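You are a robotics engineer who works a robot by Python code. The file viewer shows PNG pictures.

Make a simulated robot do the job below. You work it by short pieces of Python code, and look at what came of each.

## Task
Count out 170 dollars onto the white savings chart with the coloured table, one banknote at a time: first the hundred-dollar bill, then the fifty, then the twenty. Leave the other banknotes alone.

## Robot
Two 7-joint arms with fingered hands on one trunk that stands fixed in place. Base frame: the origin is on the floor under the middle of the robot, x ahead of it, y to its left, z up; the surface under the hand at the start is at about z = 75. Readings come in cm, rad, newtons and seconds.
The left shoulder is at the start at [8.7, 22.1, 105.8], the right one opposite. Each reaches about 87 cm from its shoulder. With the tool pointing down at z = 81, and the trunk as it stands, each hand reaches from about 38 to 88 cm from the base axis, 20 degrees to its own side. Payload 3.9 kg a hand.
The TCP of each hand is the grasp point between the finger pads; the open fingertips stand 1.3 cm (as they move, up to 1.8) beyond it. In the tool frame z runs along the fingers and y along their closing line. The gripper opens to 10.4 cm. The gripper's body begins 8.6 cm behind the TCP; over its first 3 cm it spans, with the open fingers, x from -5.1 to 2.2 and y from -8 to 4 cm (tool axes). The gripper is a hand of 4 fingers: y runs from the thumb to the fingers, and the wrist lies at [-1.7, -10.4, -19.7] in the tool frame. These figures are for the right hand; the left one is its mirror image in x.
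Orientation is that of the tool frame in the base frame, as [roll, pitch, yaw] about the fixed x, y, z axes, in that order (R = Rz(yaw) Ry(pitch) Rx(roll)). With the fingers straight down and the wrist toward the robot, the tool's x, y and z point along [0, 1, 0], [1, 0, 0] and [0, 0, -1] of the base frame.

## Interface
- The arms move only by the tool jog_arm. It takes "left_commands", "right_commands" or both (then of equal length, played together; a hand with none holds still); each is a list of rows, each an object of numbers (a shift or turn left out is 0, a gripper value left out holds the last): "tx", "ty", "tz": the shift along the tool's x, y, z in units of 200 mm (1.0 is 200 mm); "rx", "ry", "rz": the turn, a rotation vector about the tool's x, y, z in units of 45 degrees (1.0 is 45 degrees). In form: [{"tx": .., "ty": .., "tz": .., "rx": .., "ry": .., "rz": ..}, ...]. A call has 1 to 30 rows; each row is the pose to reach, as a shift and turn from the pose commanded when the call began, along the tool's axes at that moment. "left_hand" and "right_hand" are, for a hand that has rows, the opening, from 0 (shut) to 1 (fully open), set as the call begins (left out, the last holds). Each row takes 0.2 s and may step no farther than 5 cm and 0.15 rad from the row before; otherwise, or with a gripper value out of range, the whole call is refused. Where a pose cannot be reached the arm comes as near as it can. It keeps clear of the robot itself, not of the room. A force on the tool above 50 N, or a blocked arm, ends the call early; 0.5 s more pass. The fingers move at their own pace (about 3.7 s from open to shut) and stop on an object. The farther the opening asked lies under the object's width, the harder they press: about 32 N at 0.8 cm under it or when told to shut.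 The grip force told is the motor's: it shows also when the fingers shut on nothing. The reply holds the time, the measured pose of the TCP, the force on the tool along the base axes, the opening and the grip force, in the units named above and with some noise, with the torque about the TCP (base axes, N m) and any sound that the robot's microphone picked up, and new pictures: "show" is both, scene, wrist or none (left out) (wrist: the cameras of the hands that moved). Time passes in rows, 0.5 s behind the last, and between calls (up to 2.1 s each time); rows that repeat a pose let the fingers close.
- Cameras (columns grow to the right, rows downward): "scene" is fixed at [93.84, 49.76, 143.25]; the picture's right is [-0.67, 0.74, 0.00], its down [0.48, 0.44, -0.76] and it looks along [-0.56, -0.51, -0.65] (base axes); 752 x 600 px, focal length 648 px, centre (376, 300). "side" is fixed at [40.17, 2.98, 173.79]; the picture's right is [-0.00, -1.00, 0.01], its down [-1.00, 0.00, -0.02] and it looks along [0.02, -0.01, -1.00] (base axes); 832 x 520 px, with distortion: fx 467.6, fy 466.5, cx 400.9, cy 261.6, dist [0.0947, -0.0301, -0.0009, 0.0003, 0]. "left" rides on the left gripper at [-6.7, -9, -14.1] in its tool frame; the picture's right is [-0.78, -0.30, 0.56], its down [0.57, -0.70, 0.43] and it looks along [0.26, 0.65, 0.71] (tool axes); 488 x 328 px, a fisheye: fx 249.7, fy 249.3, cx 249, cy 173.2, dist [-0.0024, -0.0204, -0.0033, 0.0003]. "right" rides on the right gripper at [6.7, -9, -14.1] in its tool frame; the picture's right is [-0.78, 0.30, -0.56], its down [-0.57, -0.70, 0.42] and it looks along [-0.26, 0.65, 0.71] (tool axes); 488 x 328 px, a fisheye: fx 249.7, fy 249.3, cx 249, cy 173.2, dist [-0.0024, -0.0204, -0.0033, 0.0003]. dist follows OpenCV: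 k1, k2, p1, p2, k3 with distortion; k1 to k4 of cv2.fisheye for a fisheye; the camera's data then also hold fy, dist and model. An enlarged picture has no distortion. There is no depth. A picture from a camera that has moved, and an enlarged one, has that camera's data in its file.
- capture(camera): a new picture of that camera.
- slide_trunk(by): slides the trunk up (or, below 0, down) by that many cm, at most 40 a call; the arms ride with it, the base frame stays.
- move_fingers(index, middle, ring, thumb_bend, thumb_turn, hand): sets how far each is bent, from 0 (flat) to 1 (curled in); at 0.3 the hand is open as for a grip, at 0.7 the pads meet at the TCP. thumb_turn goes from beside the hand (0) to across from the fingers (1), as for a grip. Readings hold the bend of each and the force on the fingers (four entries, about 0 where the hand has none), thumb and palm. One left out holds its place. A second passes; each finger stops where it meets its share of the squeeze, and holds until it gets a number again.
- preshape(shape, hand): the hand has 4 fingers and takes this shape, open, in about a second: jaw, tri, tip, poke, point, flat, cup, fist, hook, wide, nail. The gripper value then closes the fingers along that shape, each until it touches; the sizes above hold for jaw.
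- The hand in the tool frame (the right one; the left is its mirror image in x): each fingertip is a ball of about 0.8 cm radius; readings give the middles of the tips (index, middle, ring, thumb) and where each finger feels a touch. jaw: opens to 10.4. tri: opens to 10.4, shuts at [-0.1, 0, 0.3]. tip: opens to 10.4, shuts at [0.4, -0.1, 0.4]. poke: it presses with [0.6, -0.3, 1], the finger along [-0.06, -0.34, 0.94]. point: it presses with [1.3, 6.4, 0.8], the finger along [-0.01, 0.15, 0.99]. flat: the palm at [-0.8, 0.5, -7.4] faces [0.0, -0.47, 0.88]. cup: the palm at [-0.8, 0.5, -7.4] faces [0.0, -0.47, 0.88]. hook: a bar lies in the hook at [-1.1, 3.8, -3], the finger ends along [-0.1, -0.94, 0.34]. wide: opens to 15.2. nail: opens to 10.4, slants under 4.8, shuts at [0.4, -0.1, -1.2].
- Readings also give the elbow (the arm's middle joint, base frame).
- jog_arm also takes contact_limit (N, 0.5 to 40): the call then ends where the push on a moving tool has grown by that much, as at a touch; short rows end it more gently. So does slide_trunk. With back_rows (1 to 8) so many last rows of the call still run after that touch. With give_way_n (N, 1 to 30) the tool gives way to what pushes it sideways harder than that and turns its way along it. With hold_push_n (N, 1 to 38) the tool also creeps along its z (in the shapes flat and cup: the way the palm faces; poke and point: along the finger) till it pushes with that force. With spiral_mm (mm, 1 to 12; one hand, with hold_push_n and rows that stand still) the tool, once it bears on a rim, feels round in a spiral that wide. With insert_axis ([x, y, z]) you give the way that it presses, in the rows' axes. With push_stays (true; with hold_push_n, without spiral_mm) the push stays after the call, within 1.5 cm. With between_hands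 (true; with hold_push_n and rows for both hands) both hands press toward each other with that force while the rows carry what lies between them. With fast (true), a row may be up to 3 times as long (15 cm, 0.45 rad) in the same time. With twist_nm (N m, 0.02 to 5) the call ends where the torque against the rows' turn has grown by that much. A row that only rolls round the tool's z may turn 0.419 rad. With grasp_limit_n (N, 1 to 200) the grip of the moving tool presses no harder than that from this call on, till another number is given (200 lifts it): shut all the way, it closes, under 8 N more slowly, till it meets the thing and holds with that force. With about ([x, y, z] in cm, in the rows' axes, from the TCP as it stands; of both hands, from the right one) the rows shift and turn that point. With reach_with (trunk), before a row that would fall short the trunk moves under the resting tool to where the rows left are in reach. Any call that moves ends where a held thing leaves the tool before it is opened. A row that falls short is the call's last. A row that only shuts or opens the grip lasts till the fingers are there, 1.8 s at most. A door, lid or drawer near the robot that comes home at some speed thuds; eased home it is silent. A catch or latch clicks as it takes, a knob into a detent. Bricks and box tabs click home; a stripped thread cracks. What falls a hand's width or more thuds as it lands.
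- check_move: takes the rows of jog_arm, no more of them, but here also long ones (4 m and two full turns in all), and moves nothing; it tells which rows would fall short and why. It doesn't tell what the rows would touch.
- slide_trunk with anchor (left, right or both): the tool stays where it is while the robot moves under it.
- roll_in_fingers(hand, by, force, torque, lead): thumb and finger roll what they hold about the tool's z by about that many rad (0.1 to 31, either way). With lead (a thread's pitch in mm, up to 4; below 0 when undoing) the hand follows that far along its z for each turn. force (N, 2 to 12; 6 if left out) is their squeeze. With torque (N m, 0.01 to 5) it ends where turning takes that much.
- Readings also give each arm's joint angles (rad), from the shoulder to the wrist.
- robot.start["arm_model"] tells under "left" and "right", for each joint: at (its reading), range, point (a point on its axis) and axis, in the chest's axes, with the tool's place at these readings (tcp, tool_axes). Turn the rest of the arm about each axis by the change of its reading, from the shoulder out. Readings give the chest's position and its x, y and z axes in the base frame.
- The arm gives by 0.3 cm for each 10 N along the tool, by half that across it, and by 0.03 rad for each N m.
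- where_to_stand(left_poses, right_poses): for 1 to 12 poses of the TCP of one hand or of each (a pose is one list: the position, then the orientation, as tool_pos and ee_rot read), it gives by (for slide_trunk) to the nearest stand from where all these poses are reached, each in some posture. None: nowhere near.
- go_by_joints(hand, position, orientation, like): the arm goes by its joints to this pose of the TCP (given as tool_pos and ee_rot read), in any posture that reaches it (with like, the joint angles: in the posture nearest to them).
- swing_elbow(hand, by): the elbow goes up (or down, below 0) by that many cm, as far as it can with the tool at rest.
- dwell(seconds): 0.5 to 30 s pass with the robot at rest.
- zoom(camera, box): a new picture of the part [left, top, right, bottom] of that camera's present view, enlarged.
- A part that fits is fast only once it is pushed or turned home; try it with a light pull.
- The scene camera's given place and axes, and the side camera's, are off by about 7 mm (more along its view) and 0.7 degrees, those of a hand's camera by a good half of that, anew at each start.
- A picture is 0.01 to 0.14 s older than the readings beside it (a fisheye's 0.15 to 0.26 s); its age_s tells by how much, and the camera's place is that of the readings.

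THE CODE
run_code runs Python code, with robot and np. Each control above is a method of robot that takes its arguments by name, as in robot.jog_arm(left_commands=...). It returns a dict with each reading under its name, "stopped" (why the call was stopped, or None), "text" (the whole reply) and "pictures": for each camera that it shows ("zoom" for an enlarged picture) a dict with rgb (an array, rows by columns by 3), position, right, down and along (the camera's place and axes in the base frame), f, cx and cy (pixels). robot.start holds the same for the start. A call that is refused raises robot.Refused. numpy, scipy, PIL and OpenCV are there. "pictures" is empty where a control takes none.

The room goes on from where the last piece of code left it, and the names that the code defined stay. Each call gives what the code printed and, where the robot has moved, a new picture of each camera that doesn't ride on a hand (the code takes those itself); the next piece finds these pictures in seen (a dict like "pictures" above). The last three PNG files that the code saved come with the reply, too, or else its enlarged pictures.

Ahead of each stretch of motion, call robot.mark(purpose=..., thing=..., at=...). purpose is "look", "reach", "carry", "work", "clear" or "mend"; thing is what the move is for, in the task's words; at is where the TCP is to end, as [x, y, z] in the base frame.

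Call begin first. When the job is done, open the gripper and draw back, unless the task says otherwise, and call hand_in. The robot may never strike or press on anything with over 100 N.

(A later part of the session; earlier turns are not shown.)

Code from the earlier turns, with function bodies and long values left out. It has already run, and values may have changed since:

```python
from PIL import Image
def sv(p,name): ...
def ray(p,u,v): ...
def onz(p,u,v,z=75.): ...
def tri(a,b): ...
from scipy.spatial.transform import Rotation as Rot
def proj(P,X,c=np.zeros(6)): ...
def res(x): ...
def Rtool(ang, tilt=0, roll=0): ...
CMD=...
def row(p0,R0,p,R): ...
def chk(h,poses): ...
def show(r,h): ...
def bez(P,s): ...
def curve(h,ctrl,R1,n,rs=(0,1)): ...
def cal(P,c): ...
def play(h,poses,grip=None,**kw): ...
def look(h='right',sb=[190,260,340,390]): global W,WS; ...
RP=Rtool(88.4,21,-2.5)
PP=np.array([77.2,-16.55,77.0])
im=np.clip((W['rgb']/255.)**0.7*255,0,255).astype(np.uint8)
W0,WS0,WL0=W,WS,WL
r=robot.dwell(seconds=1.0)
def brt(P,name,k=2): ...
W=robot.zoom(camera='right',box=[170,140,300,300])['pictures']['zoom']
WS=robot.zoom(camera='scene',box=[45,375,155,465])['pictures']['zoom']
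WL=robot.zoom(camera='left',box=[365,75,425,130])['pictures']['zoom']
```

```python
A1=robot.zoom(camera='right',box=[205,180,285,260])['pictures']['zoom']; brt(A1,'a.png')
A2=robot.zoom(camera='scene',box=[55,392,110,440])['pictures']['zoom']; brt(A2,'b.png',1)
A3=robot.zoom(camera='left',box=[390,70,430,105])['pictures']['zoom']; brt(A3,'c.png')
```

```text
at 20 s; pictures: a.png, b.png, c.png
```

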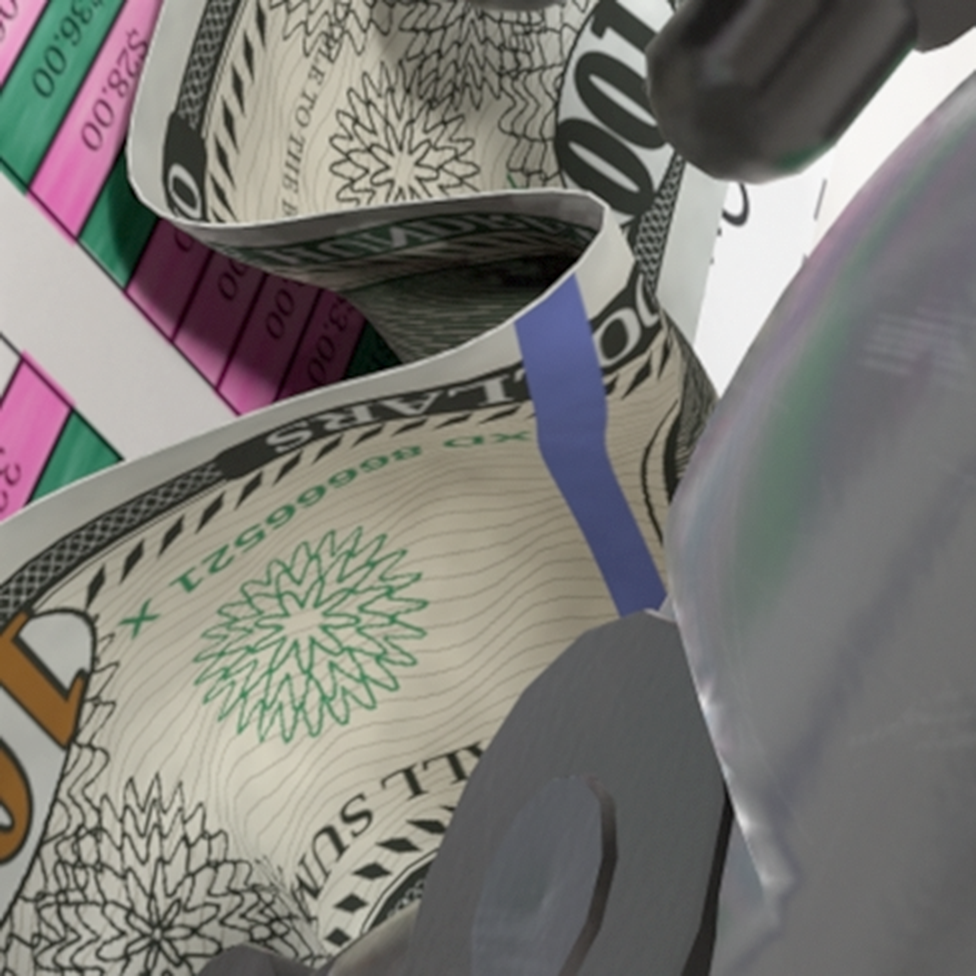

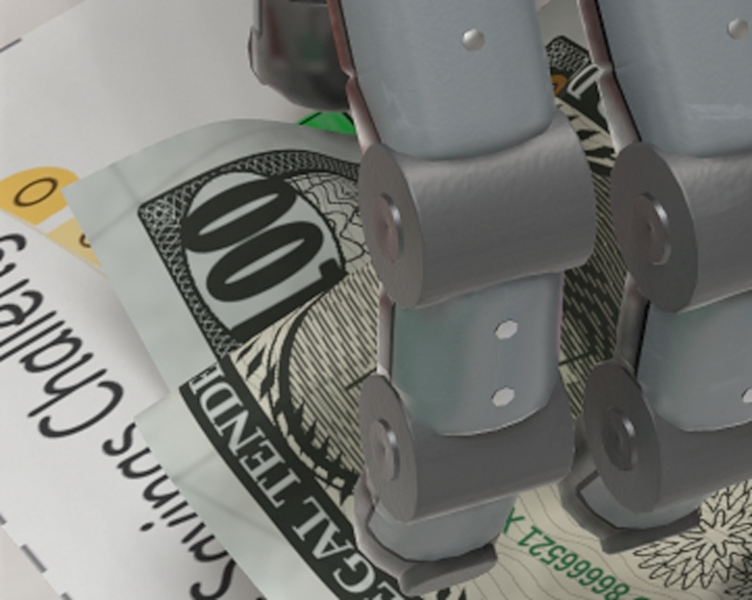

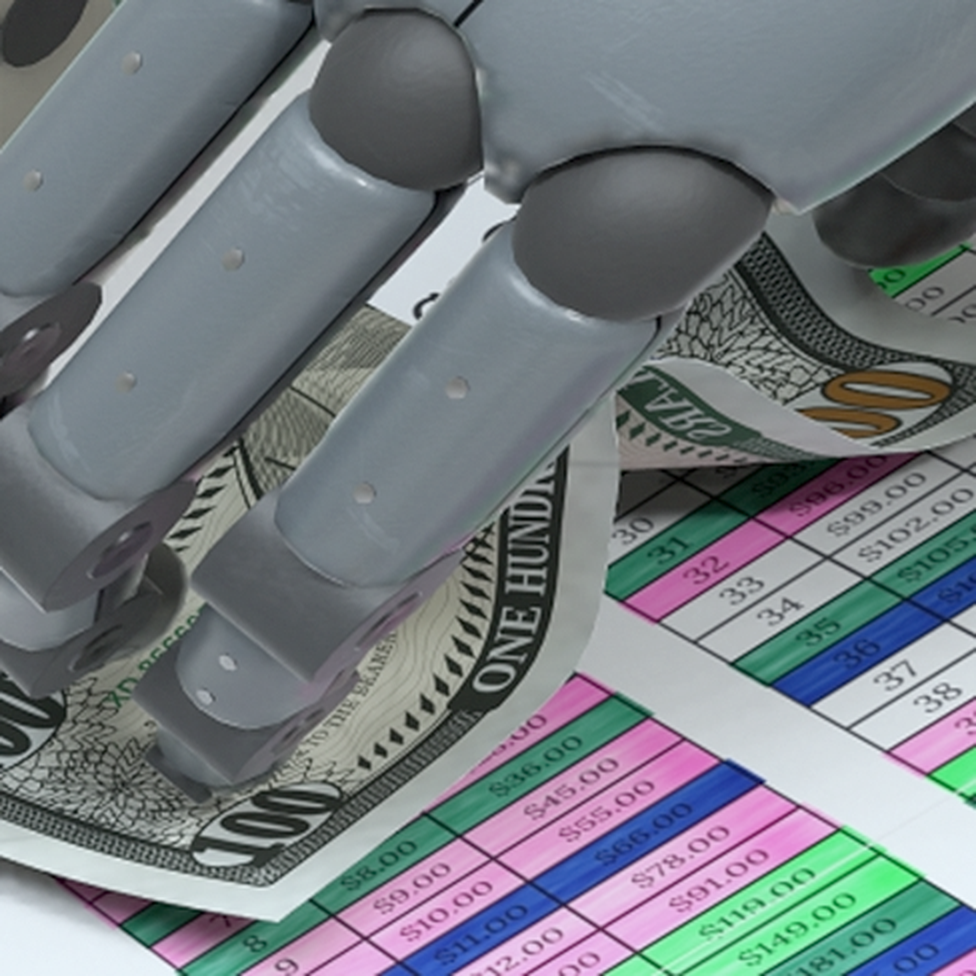

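```python
cW,cS,cL=cal(W,'right'),cal(WS,'scene'),cal(WL,'left')
ZS=robot.zoom(camera='side',box=[400,50,580,190])['pictures']['zoom']; cD=cal(ZS,'side')
print('NL',tri(ray(cW,243,8.5),ray(cS,655,298)),tri(ray(cW,243,8.5),ray(cL,279,313)),tri(ray(cD,305,200),ray(cS,655,298)))
print('FL',tri(ray(cL,86,256),ray(cS,413,558)),tri(ray(cD,289,87),ray(cS,413,558)))
print('NR',onz(cW,82,350,75.1),tri(ray(cW,82,350),ray(cal(WL0,'left'),275,262)))
print('FR',[onz(cS,93,210,z) for z in (75.1,76,77,78)])
print('right end near thumb',[onz(cW,163,390,z) for z in (75.1,75.6)],[onz(cS,215,178,z) for z in (75.1,75.6)])
print('right rosette',[onz(cW,198,332,z) for z in (75.1,75.6)],'green seal',[onz(cW,236,262,z) for z in (75.1,76,77)])
print('left rosette',[onz(cW,256,150,z) for z in (75.1,75.6)])
print('ridge near',[onz(cW,303,161,z) for z in (77,78,79,80)])
R=Rot.from_euler('xyz',r['right_ee_rot']); print([R.apply(t)+r['right_tool_pos'] for t in r['right_fingertips']])
```

```text
NL (array([ 73.73, -10.96,  76.42]), np.float64(0.11354031614523527)) (array([ 73.96, -10.8 ,  76.33]), np.float64(0.16816851595366356)) (array([ 73.8 , -10.04,  77.21]), np.float64(0.39627770895372394))
FL (array([80.23, -8.84, 76.46]), np.float64(0.039893504477365754)) (array([80.2, -9.1, 76.2]), np.float64(0.10145800286868521))
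NR [ 74.7  -21.31  75.1 ] (array([ 75.37, -20.97,  74.22]), np.float64(0.08560106781607796))
FR [array([ 79.77, -22.95,  75.1 ]), array([ 79.96, -21.99,  76.  ]), array([ 80.17, -20.92,  77.  ]), array([ 80.38, -19.85,  78.  ])]
right end near thumb [array([ 77.34, -20.99,  75.1 ]), array([ 76.88, -21.19,  75.6 ])] [array([ 77.63, -21.86,  75.1 ]), array([ 77.76, -21.34,  75.6 ])]
right rosette [array([ 77.79, -19.26,  75.1 ]), array([ 77.32, -19.53,  75.6 ])] green seal [array([ 78.28, -16.84,  75.1 ]), array([ 77.39, -17.5 ,  76.  ]), array([ 76.41, -18.23,  77.  ])]
left rosette [array([ 77.51, -13.2 ,  75.1 ]), array([ 77.05, -13.71,  75.6 ])]
ridge near [array([ 77.7 , -13.94,  77.  ]), array([ 76.6 , -15.07,  78.  ]), array([ 75.49, -16.19,  79.  ]), array([ 74.39, -17.32,  80.  ])]
[array([ 76.15, -12.27,  76.91]), array([ 78.28, -12.45,  77.63]), array([ 80.22, -12.48,  78.85]), array([ 77.14, -21.12,  76.87])]
at 20 s; pictures: 070_zoom.png
```

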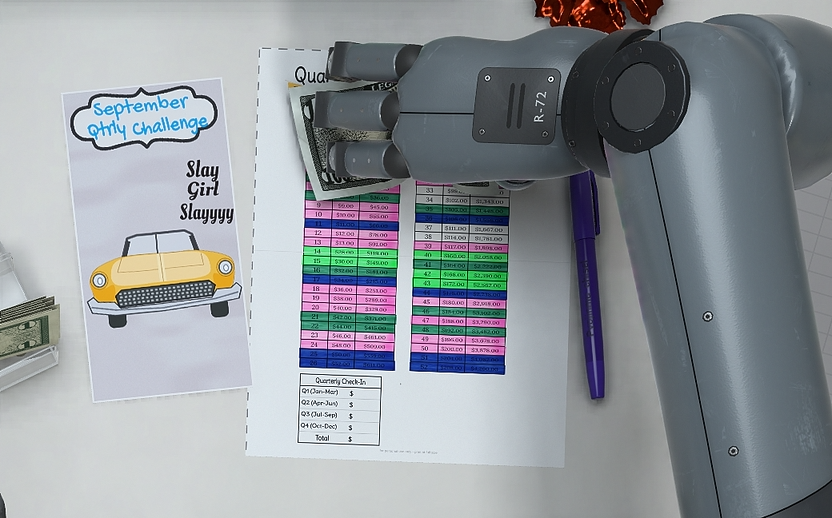

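```python
RM=Rtool(85,21,-2.5); PM=np.array([77.6,-15.2,77.4])
robot.mark(purpose='mend',thing='hundred-dollar bill',at=[77.6,-15.9,76.4])
p0,R0=CMD['right']
r=play('right',curve('right',[[77.3,-16.2,78.2],PM],RM,4),grip=0.57)
def look2(wb=[170,140,300,300],sb=[35,365,165,475],lb=[355,60,445,135]):
    global W,WS,WL
    W=robot.zoom(camera='right',box=wb)['pictures']['zoom']; brt(W,'a.png')
    WS=robot.zoom(camera='scene',box=sb)['pictures']['zoom']; sv(WS,'b.png')
    WL=robot.zoom(camera='left',box=lb)['pictures']['zoom']; brt(WL,'c.png',1)
look2()
```

```text
t 20.9 stop None pos [77.47, -15.21, 77.23] rot [3.062, 0.365, 3.047] F [0.0, 0.1, 0.6] T [0.0, -0.02, 0.02]
  w 5.92 g 0.1 ff [0.0, 0.1, 0.0, 0.1, 0.0, 0.0] tips [[1.02, 3.7, 0.37], [-1.16, 3.76, 0.45], [-3.22, 3.75, 0.03], [-0.07, -3.78, 0.33]] bend [0.47, 0.47, 0.47, 0.47, 1.0]
   right joints allow a turn about the tool's z of [3.142, 0.0]
  tip z [76.8, 77.5, 78.63, 76.67]
at 21 s; pictures: scene, side, a.png, b.png, c.png
```

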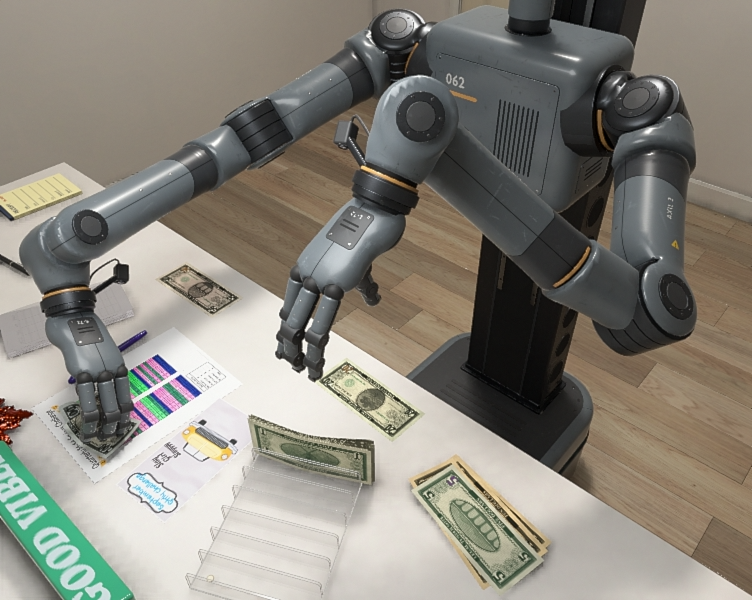

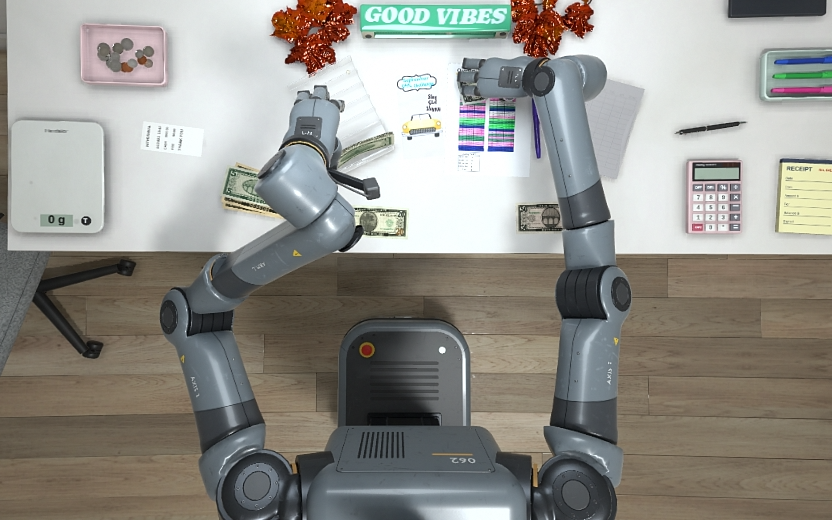

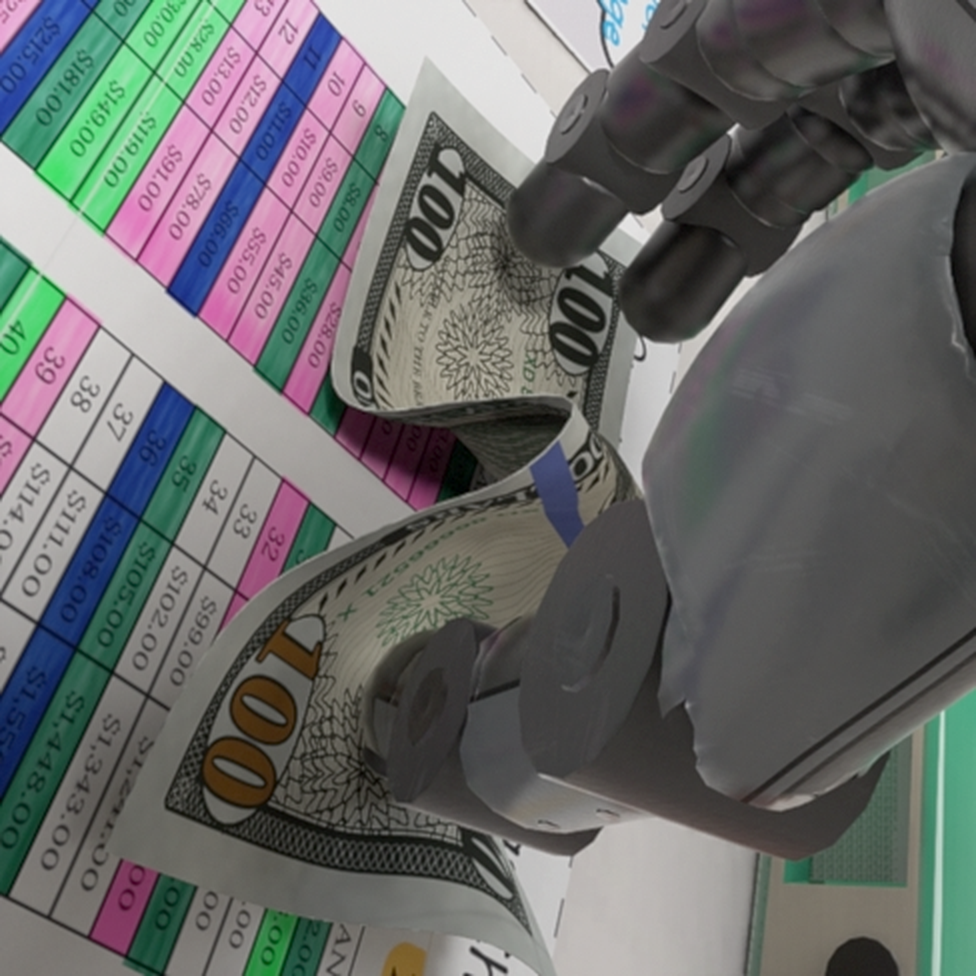

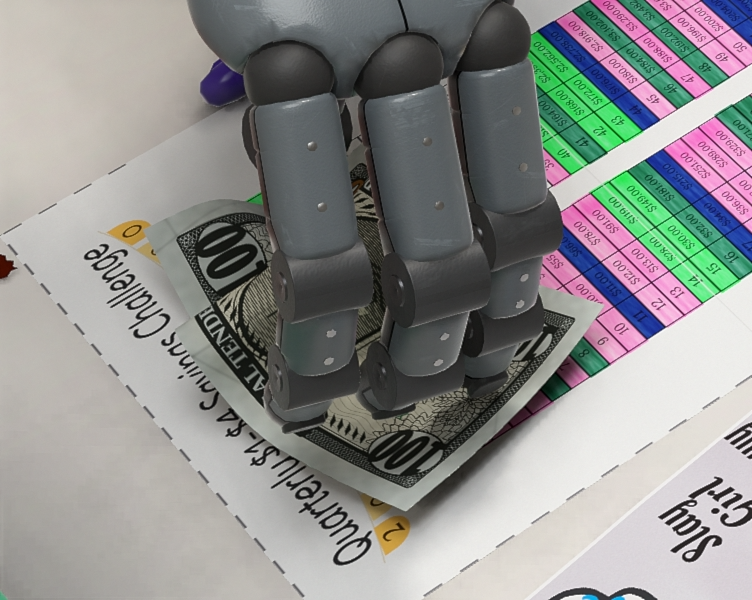

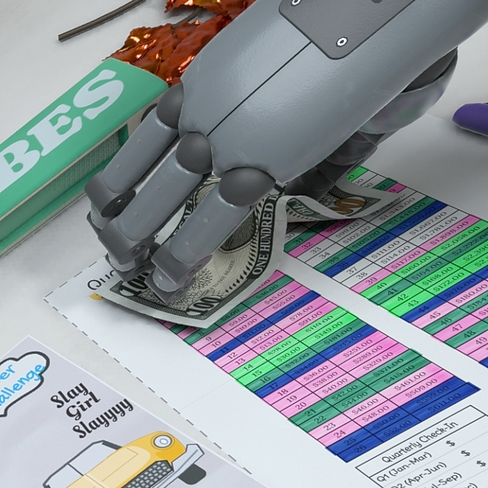

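```python
RM2=Rtool(85,21,-0.9); PM2=np.array([77.6,-15.4,76.55])
r=play('right',curve('right',[PM2],RM2,3)+[(PM2+[0,0,-0.08*i],RM2) for i in range(1,6)],contact_limit=3)
look2()
```

```text
t 22.5 stop stopped in row 6 (right hand): the force on the tool changed by as much as was asked; the commanded pose now lies on the row's line, as far along as the tool got pos [77.38, -15.44, 76.6] rot [3.092, 0.364, 3.049] F [0.0, -0.3, 0.8] T [0.01, 0.02, -0.02]
  w 6.02 g 0.0 ff [0.5, 0.0, 0.0, 0.1, 0.0, 0.1] tips [[1.06, 3.76, 0.37], [-1.16, 3.76, 0.45], [-3.22, 3.75, 0.03], [-0.07, -3.78, 0.33]] bend [0.47, 0.47, 0.47, 0.47, 1.0]
   right_touch [[1.49, 3.97, 1.37], None, None, None]
   right joints allow a turn about the tool's z of [2.967, 0.0]
  tip z [76.05, 76.77, 77.89, 76.14]
at 23 s; pictures: scene, side, a.png, b.png, c.png
```

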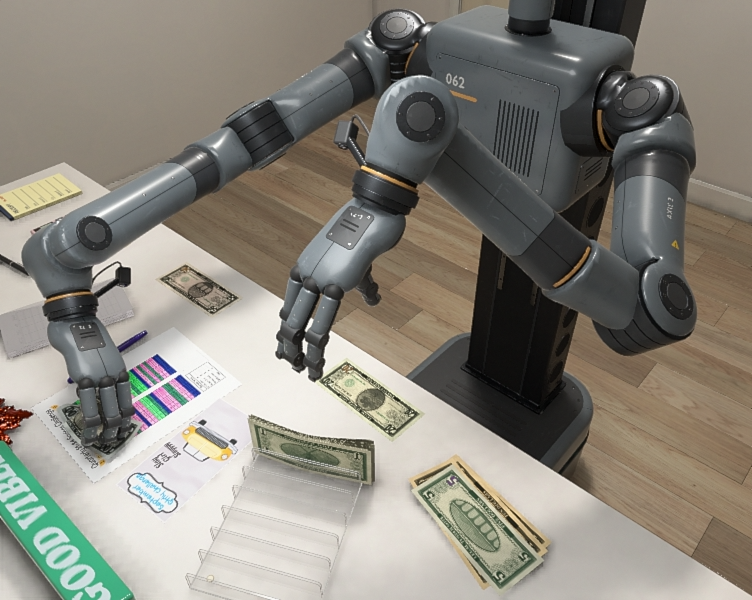

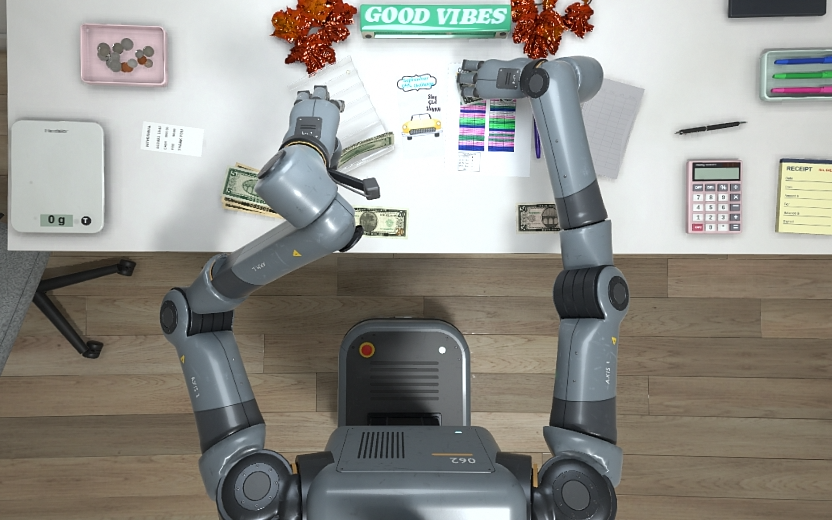

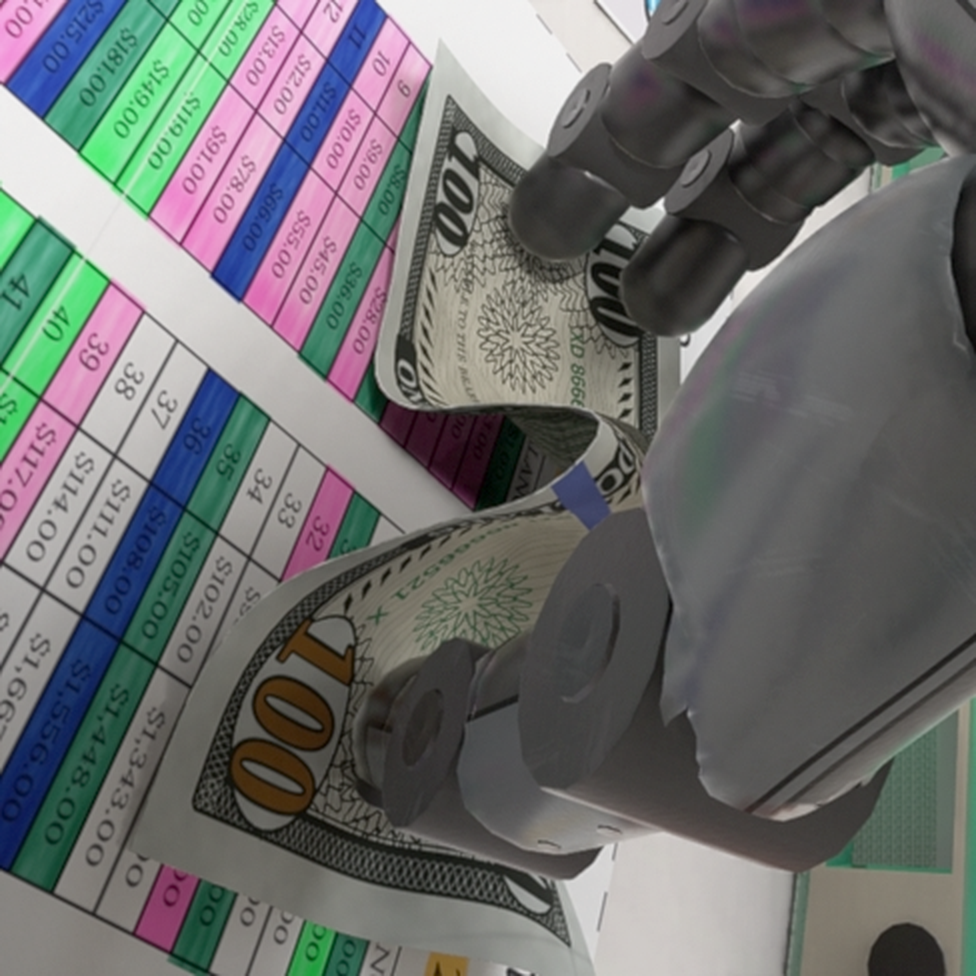

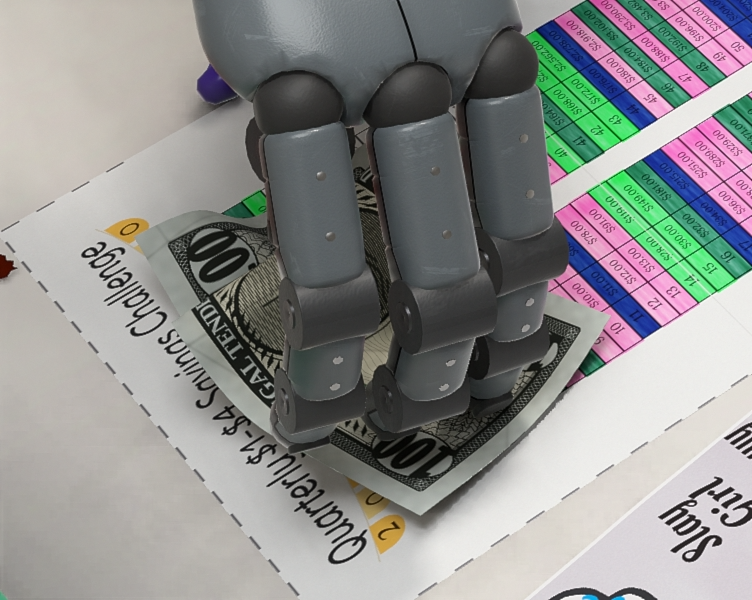

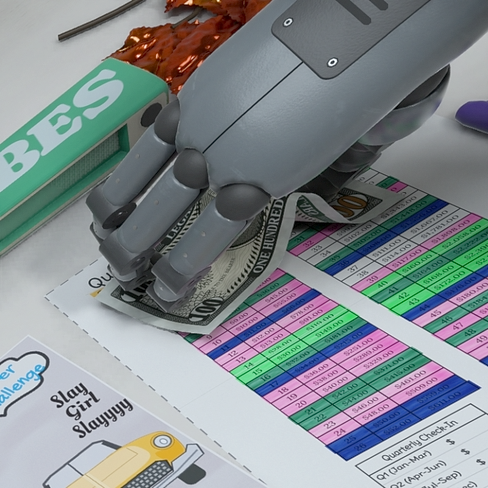

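```python
p0,R0=CMD['right']
RM3=Rtool(85,21,-1.9)
r=play('right',[(p0,RM3)]*3,hold_push_n=3)
print(r['right_mean force'])
```

```text
t 23.6 stop None pos [77.38, -15.41, 76.6] rot [3.084, 0.362, 3.047] F [-0.7, -0.4, 2.5] T [-0.08, 0.03, -0.01]
  w 5.97 g 0.1 ff [0.0, 0.1, 0.0, 0.0, 2.4, 0.0] tips [[1.03, 3.77, 0.4], [-1.16, 3.76, 0.45], [-3.22, 3.75, 0.03], [0.0, -3.88, 0.28]] bend [0.47, 0.47, 0.47, 0.47, 1.0]
   right_mean force [-0.56, 0.12, 2.7]
   right_touch [None, None, None, [0.41, -4.43, 1.16]]
   right joints allow a turn about the tool's z of [2.967, 0.0]
  centre of push (tool x,y) 0.9027388197152305 -3.110126792063736
  tip z [76.06, 76.79, 77.91, 76.13]
[-0.56, 0.12, 2.7]
at 24 s; pictures: scene, side
```

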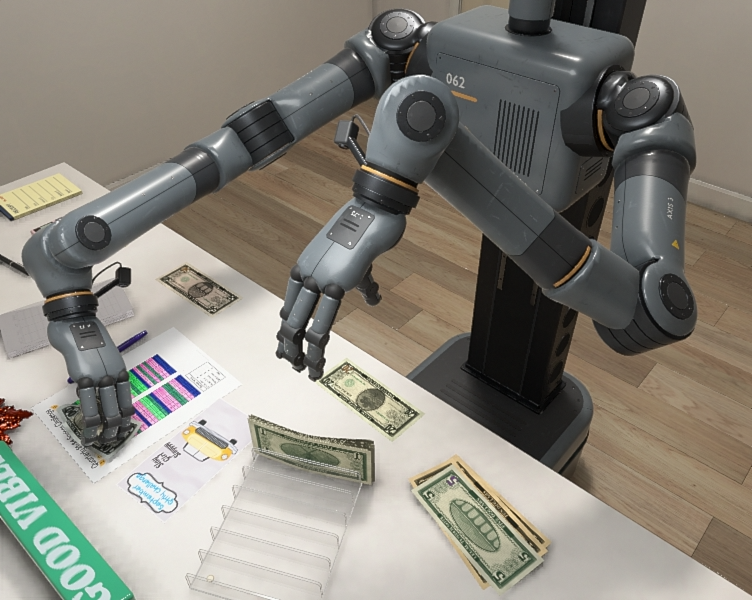

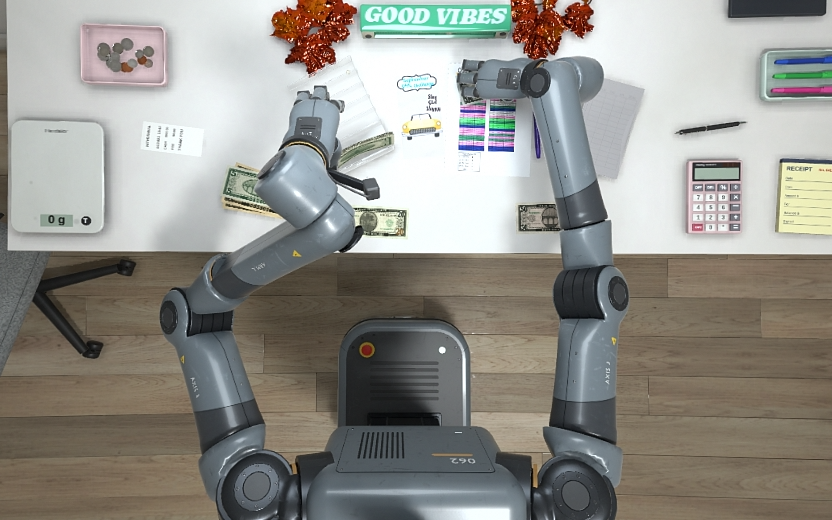

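```python
p0,R0=CMD['right']
r=play('right',[(p0+[0,-0.7*min(1,i/8),0],R0) for i in range(1,10)],grip=1.0,hold_push_n=4)
look2(wb=[140,120,310,328])
```

```text
t 26.9 stop None pos [77.66, -15.97, 76.34] rot [3.081, 0.371, 3.056] F [1.2, 0.4, 3.5] T [-0.22, 0.01, 0.02]
  w 10.38 g 0.1 ff [0.0, 0.0, 0.0, 0.0, 0.3, 0.0] tips [[1.19, 5.84, 0.28], [-1.09, 5.97, 0.42], [-3.54, 6.01, -0.03], [0.11, -6.02, 0.19]] bend [0.3, 0.3, 0.3, 0.34, 0.97]
   right joints allow a turn about the tool's z of [2.967, 0.0]
  centre of push (tool x,y) -0.10223805709571035 -7.0520408991788734
  tip z [75.98, 76.68, 77.99, 75.78]
at 27 s; pictures: scene, side, a.png, b.png, c.png
```

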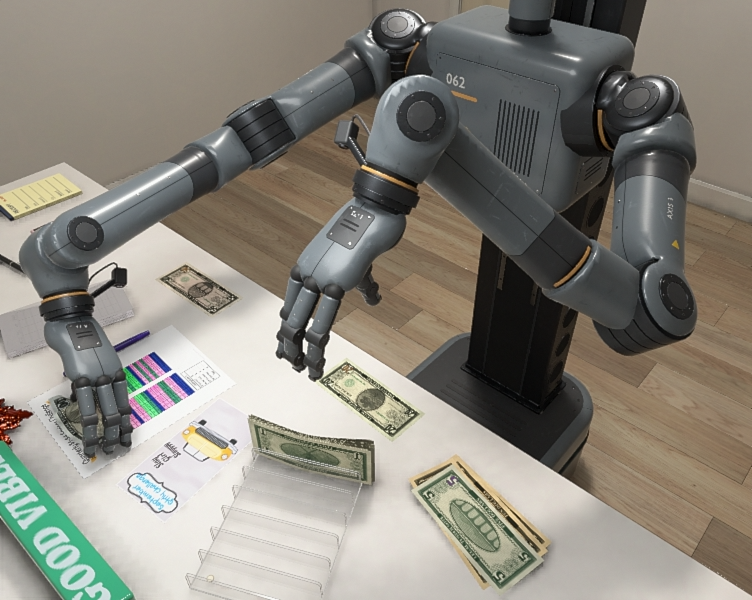

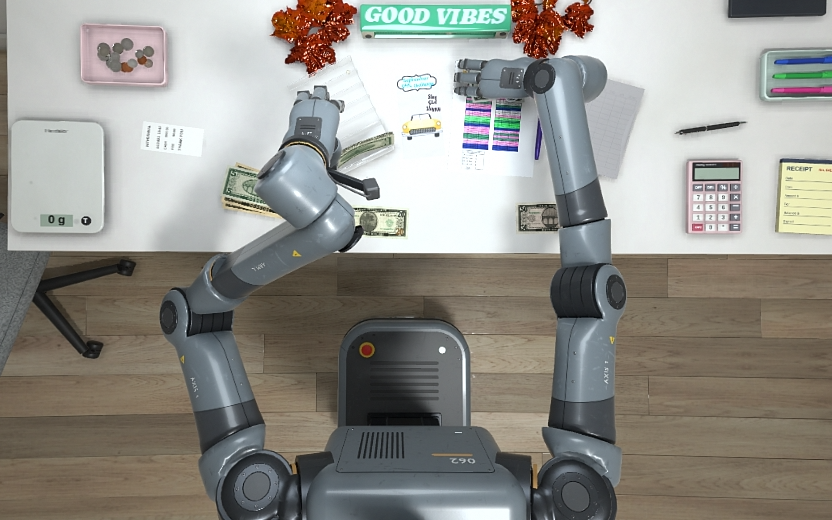

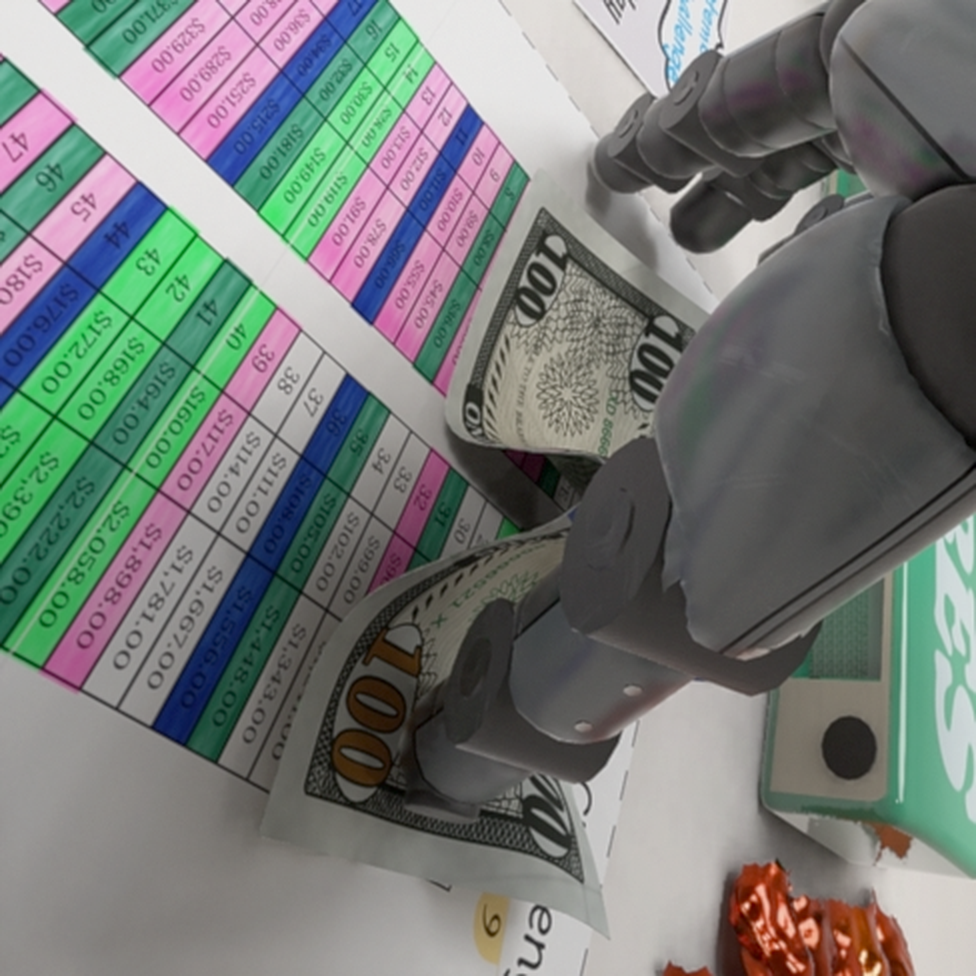

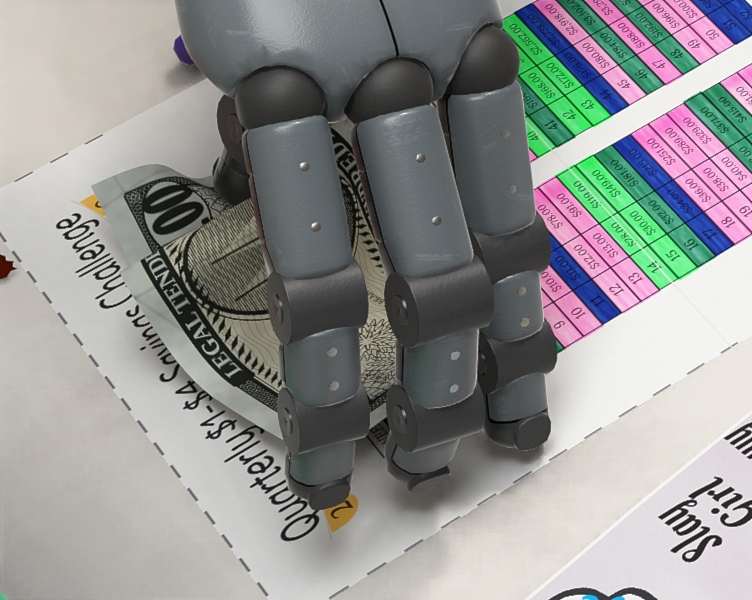

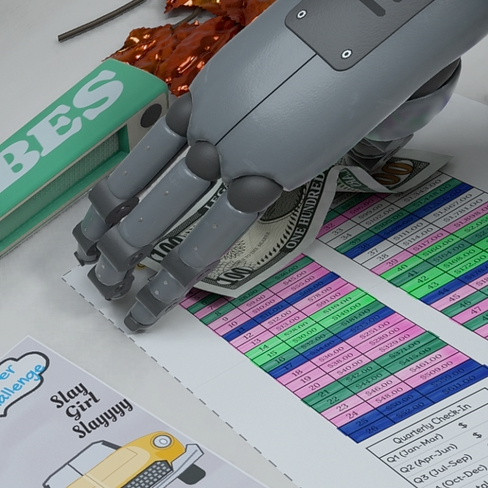

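```python
A2=robot.zoom(camera='scene',box=[45,385,105,445])['pictures']['zoom']; brt(A2,'a.png',1)
A3=robot.zoom(camera='left',box=[400,78,440,115])['pictures']['zoom']; brt(A3,'b.png')
ZS=robot.zoom(camera='side',box=[400,50,580,190])['pictures']['zoom']; sv(ZS,'c.png')
```

```text
at 27 s; pictures: a.png, b.png, c.png
```

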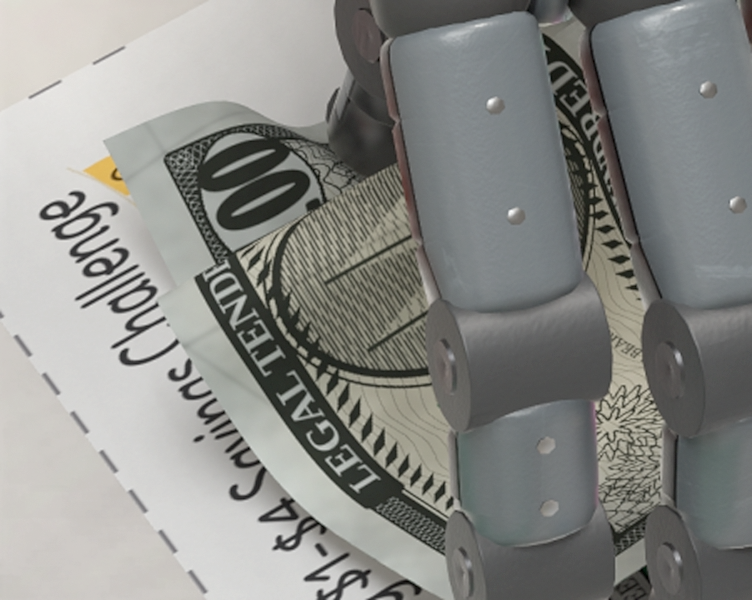

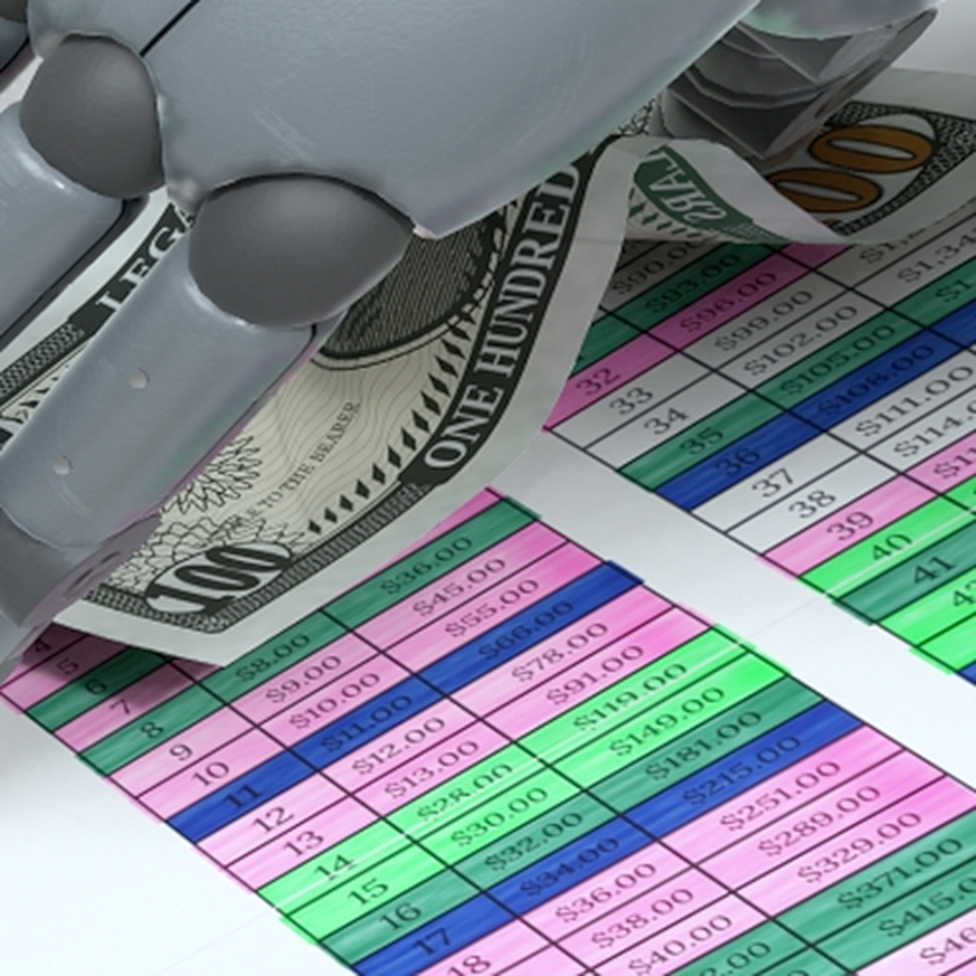

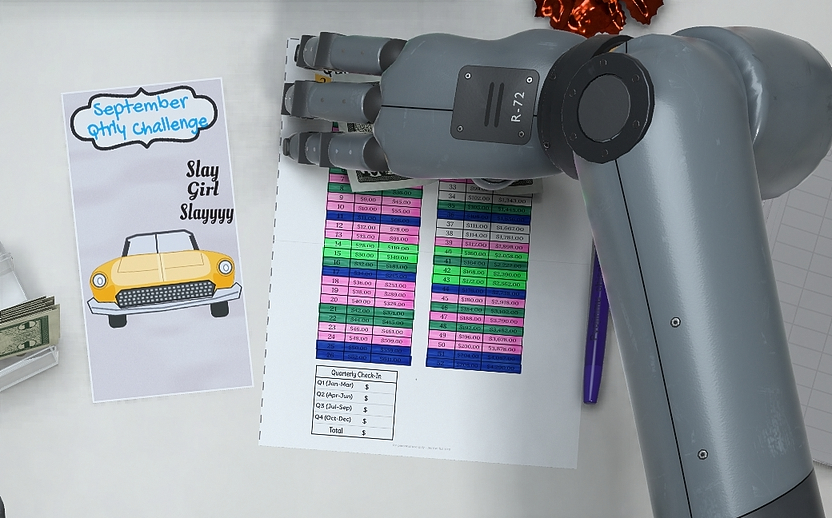

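```python
cW,cS,cL=cal(W,'right'),cal(WS,'scene'),cal(WL,'left'); cD=cal(ZS,'side')
print('NL',tri(ray(cW,270,85),ray(cL,233,297)),tri(ray(cD,352,192),ray(cL,233,297)))
print('NR',onz(cW,131,416,75.05),onz(cL,450,157,75.05),onz(cD,541,194,75.05))
print('FR',tri(ray(cW,305,470),ray(cS,91,184)))
print('left rosette',[onz(cW,285,198,z) for z in (75.05,75.5)],[onz(cW,298,163,z) for z in (75.05,75.8)])
def Rh(h,ang,tilt=0,roll=0):
    s=-1 if h=='right' else 1
    return Rot.from_euler('xyz',[np.pi,0,np.pi/2+np.radians(ang)])*Rot.from_rotvec([0,s*np.radians(tilt),0])*Rot.from_rotvec([np.radians(roll),0,0])
TIP={'right':np.array([1.2,5.88,0.3]),'left':np.array([-1.18,5.88,0.33])}
RR=Rh('right',40,3,5); RL=Rh('left',-30,4,5)
pr=np.array([77.3,-21.9,75.8])-RR.apply(TIP['right']); pl=np.array([77.3,-13.8,75.8])-RL.apply(TIP['left'])
print(pr,pl)
p0,R0=CMD['right']; q0,S0=CMD['left']
print(robot.check_move(right_commands=[row(p0,R0,p0+[0,0,6],R0),row(p0,R0,pr+[0,0,4],RR),row(p0,R0,pr,RR)],left_commands=[row(q0,S0,q0,S0),row(q0,S0,pl+[0,0,4],RL),row(q0,S0,pl,RL)])['text'])
```

```text
NL (array([ 74.57, -12.72,  76.31]), np.float64(0.26930970856238534)) (array([ 74.26, -12.47,  76.94]), np.float64(0.14927571868067718))
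NR [ 74.95 -23.71  75.05] [ 75.3  -23.88  75.05] [ 74.87 -23.4   75.05]
FR (array([ 80.36, -23.56,  76.78]), np.float64(0.11530594824579131))
left rosette [array([ 78.23, -15.2 ,  75.05]), array([ 77.75, -15.57,  75.5 ])] [array([ 78.42, -13.31,  75.05]), array([ 77.61, -14.05,  75.8 ])]
[ 73.58 -26.53  76.67] [72.81 -9.92 76.72]
every row is in reach
left fingertips at the last pose, as now bent (base frame): [[77.2, -13.8, 75.7], [78.4, -11.8, 75.8], [79.7, -9.8, 76.3], [67.5, -6.9, 77.0]]
right fingertips at the last pose, as now bent (base frame): [[77.3, -21.9, 75.6], [78.9, -23.6, 75.6], [80.4, -25.4, 76.1], [68.9, -30.3, 76.9]]
at 27 s; pictures: scene, side
```

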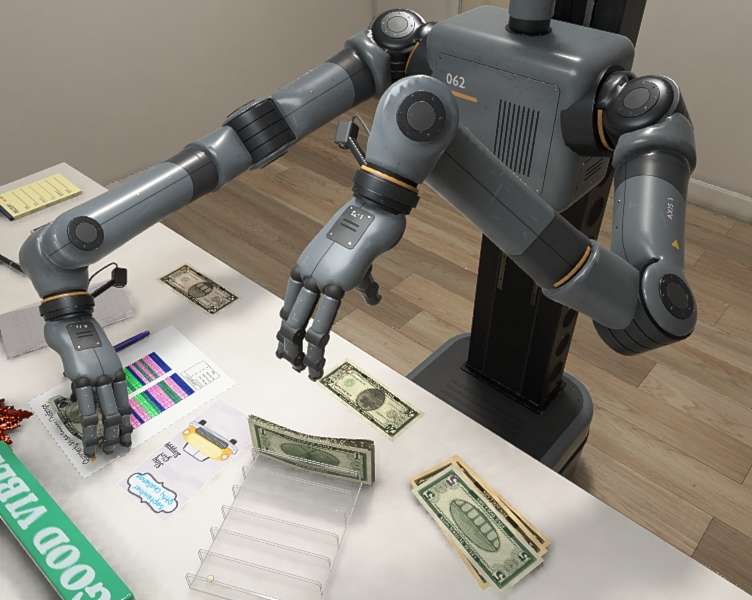

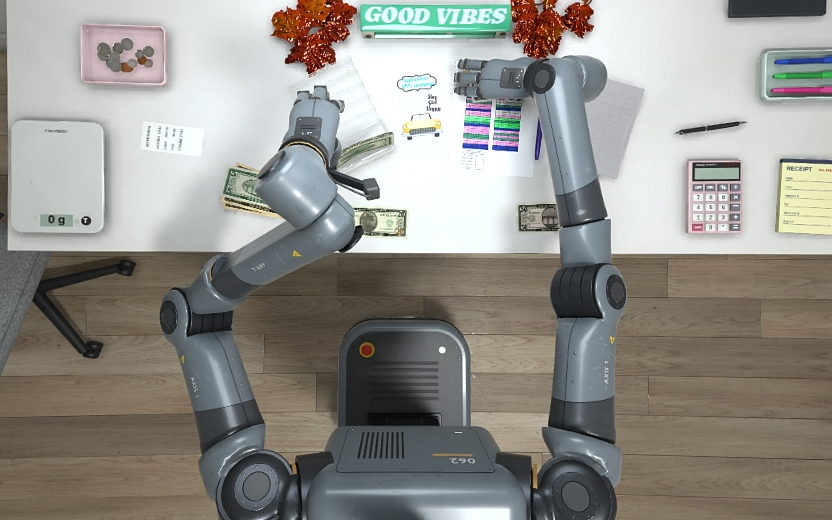

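```python
robot.mark(purpose='mend',thing='hundred-dollar bill',at=[73.6,-26.7,76.7])
p0,R0=CMD['right']
RR=Rh('right',40,4,5)
hv=pr+[0,-0.4,4.0]
poses=curve('right',[p0+[0,0,8],[76,-20,84.5],hv+[0,0,3],hv],RR,12,rs=(0.15,0.95))
for p,R in poses: print(p,R.apply(TIP['right'])+p,R.apply([0,-6,0.1])+p)
r=play('right',poses)
W=robot.zoom(camera='right',box=[150,70,310,230])['pictures']['zoom']; brt(W,'a.png')
WS=robot.zoom(camera='scene',box=[35,365,145,465])['pictures']['zoom']; sv(WS,'b.png')
ZS=robot.zoom(camera='side',box=[430,45,570,132])['pictures']['zoom']; sv(ZS,'c.png')
```

```text
[ 77.58 -16.15  77.68] [ 76.98 -10.19  77.33] [ 77.2  -22.12  77.21]
[ 77.48 -16.41  79.36] [ 76.88 -10.44  79.01] [ 77.1  -22.38  78.89]
[ 77.25 -16.98  80.95] [ 76.94 -10.99  80.62] [ 76.57 -22.92  80.5 ]
[ 76.87 -17.95  82.23] [ 77.11 -11.95  81.91] [ 75.62 -23.8   81.81]
[ 76.36 -19.31  83.08] [ 77.19 -13.37  82.73] [ 74.49 -25.    82.72]
[ 75.74 -20.95  83.47] [ 77.19 -15.13  83.07] [ 73.27 -26.41  83.21]
[ 75.1  -22.69  83.46] [ 77.14 -17.06  82.98] [ 72.05 -27.86  83.32]
[ 74.51 -24.3   83.12] [ 77.09 -18.91  82.55] [ 70.95 -29.13  83.12]
[ 74.05 -25.59  82.56] [ 77.1  -20.46  81.88] [ 70.05 -30.06  82.72]
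[ 73.75 -26.44  81.89] [ 77.19 -21.58  81.1 ] [ 69.4  -30.56  82.19]
[ 73.61 -26.84  81.22] [ 77.34 -22.22  80.33] [ 69.   -30.67  81.65]
[ 73.58 -26.93  80.67] [ 77.31 -22.31  79.78] [ 68.97 -30.76  81.1 ]
t 29.9 stop None pos [73.65, -27.04, 80.34] rot [-3.055, 0.068, 2.269] F [-0.4, -0.2, -0.4] T [0.01, 0.0, 0.0]
  w 10.42 g 0.1 ff [0.0, 0.1, 0.0, 0.1, 0.0, 0.0] tips [[1.19, 5.84, 0.28], [-1.09, 5.97, 0.42], [-3.54, 6.01, -0.03], [0.0, -6.12, 0.17]] bend [0.3, 0.3, 0.3, 0.3, 0.98]
   right joints allow a turn about the tool's z of [2.094, -0.349]
  tip z [79.48, 79.48, 80.09, 80.7]
at 30 s; pictures: scene, side, a.png, b.png, c.png
```

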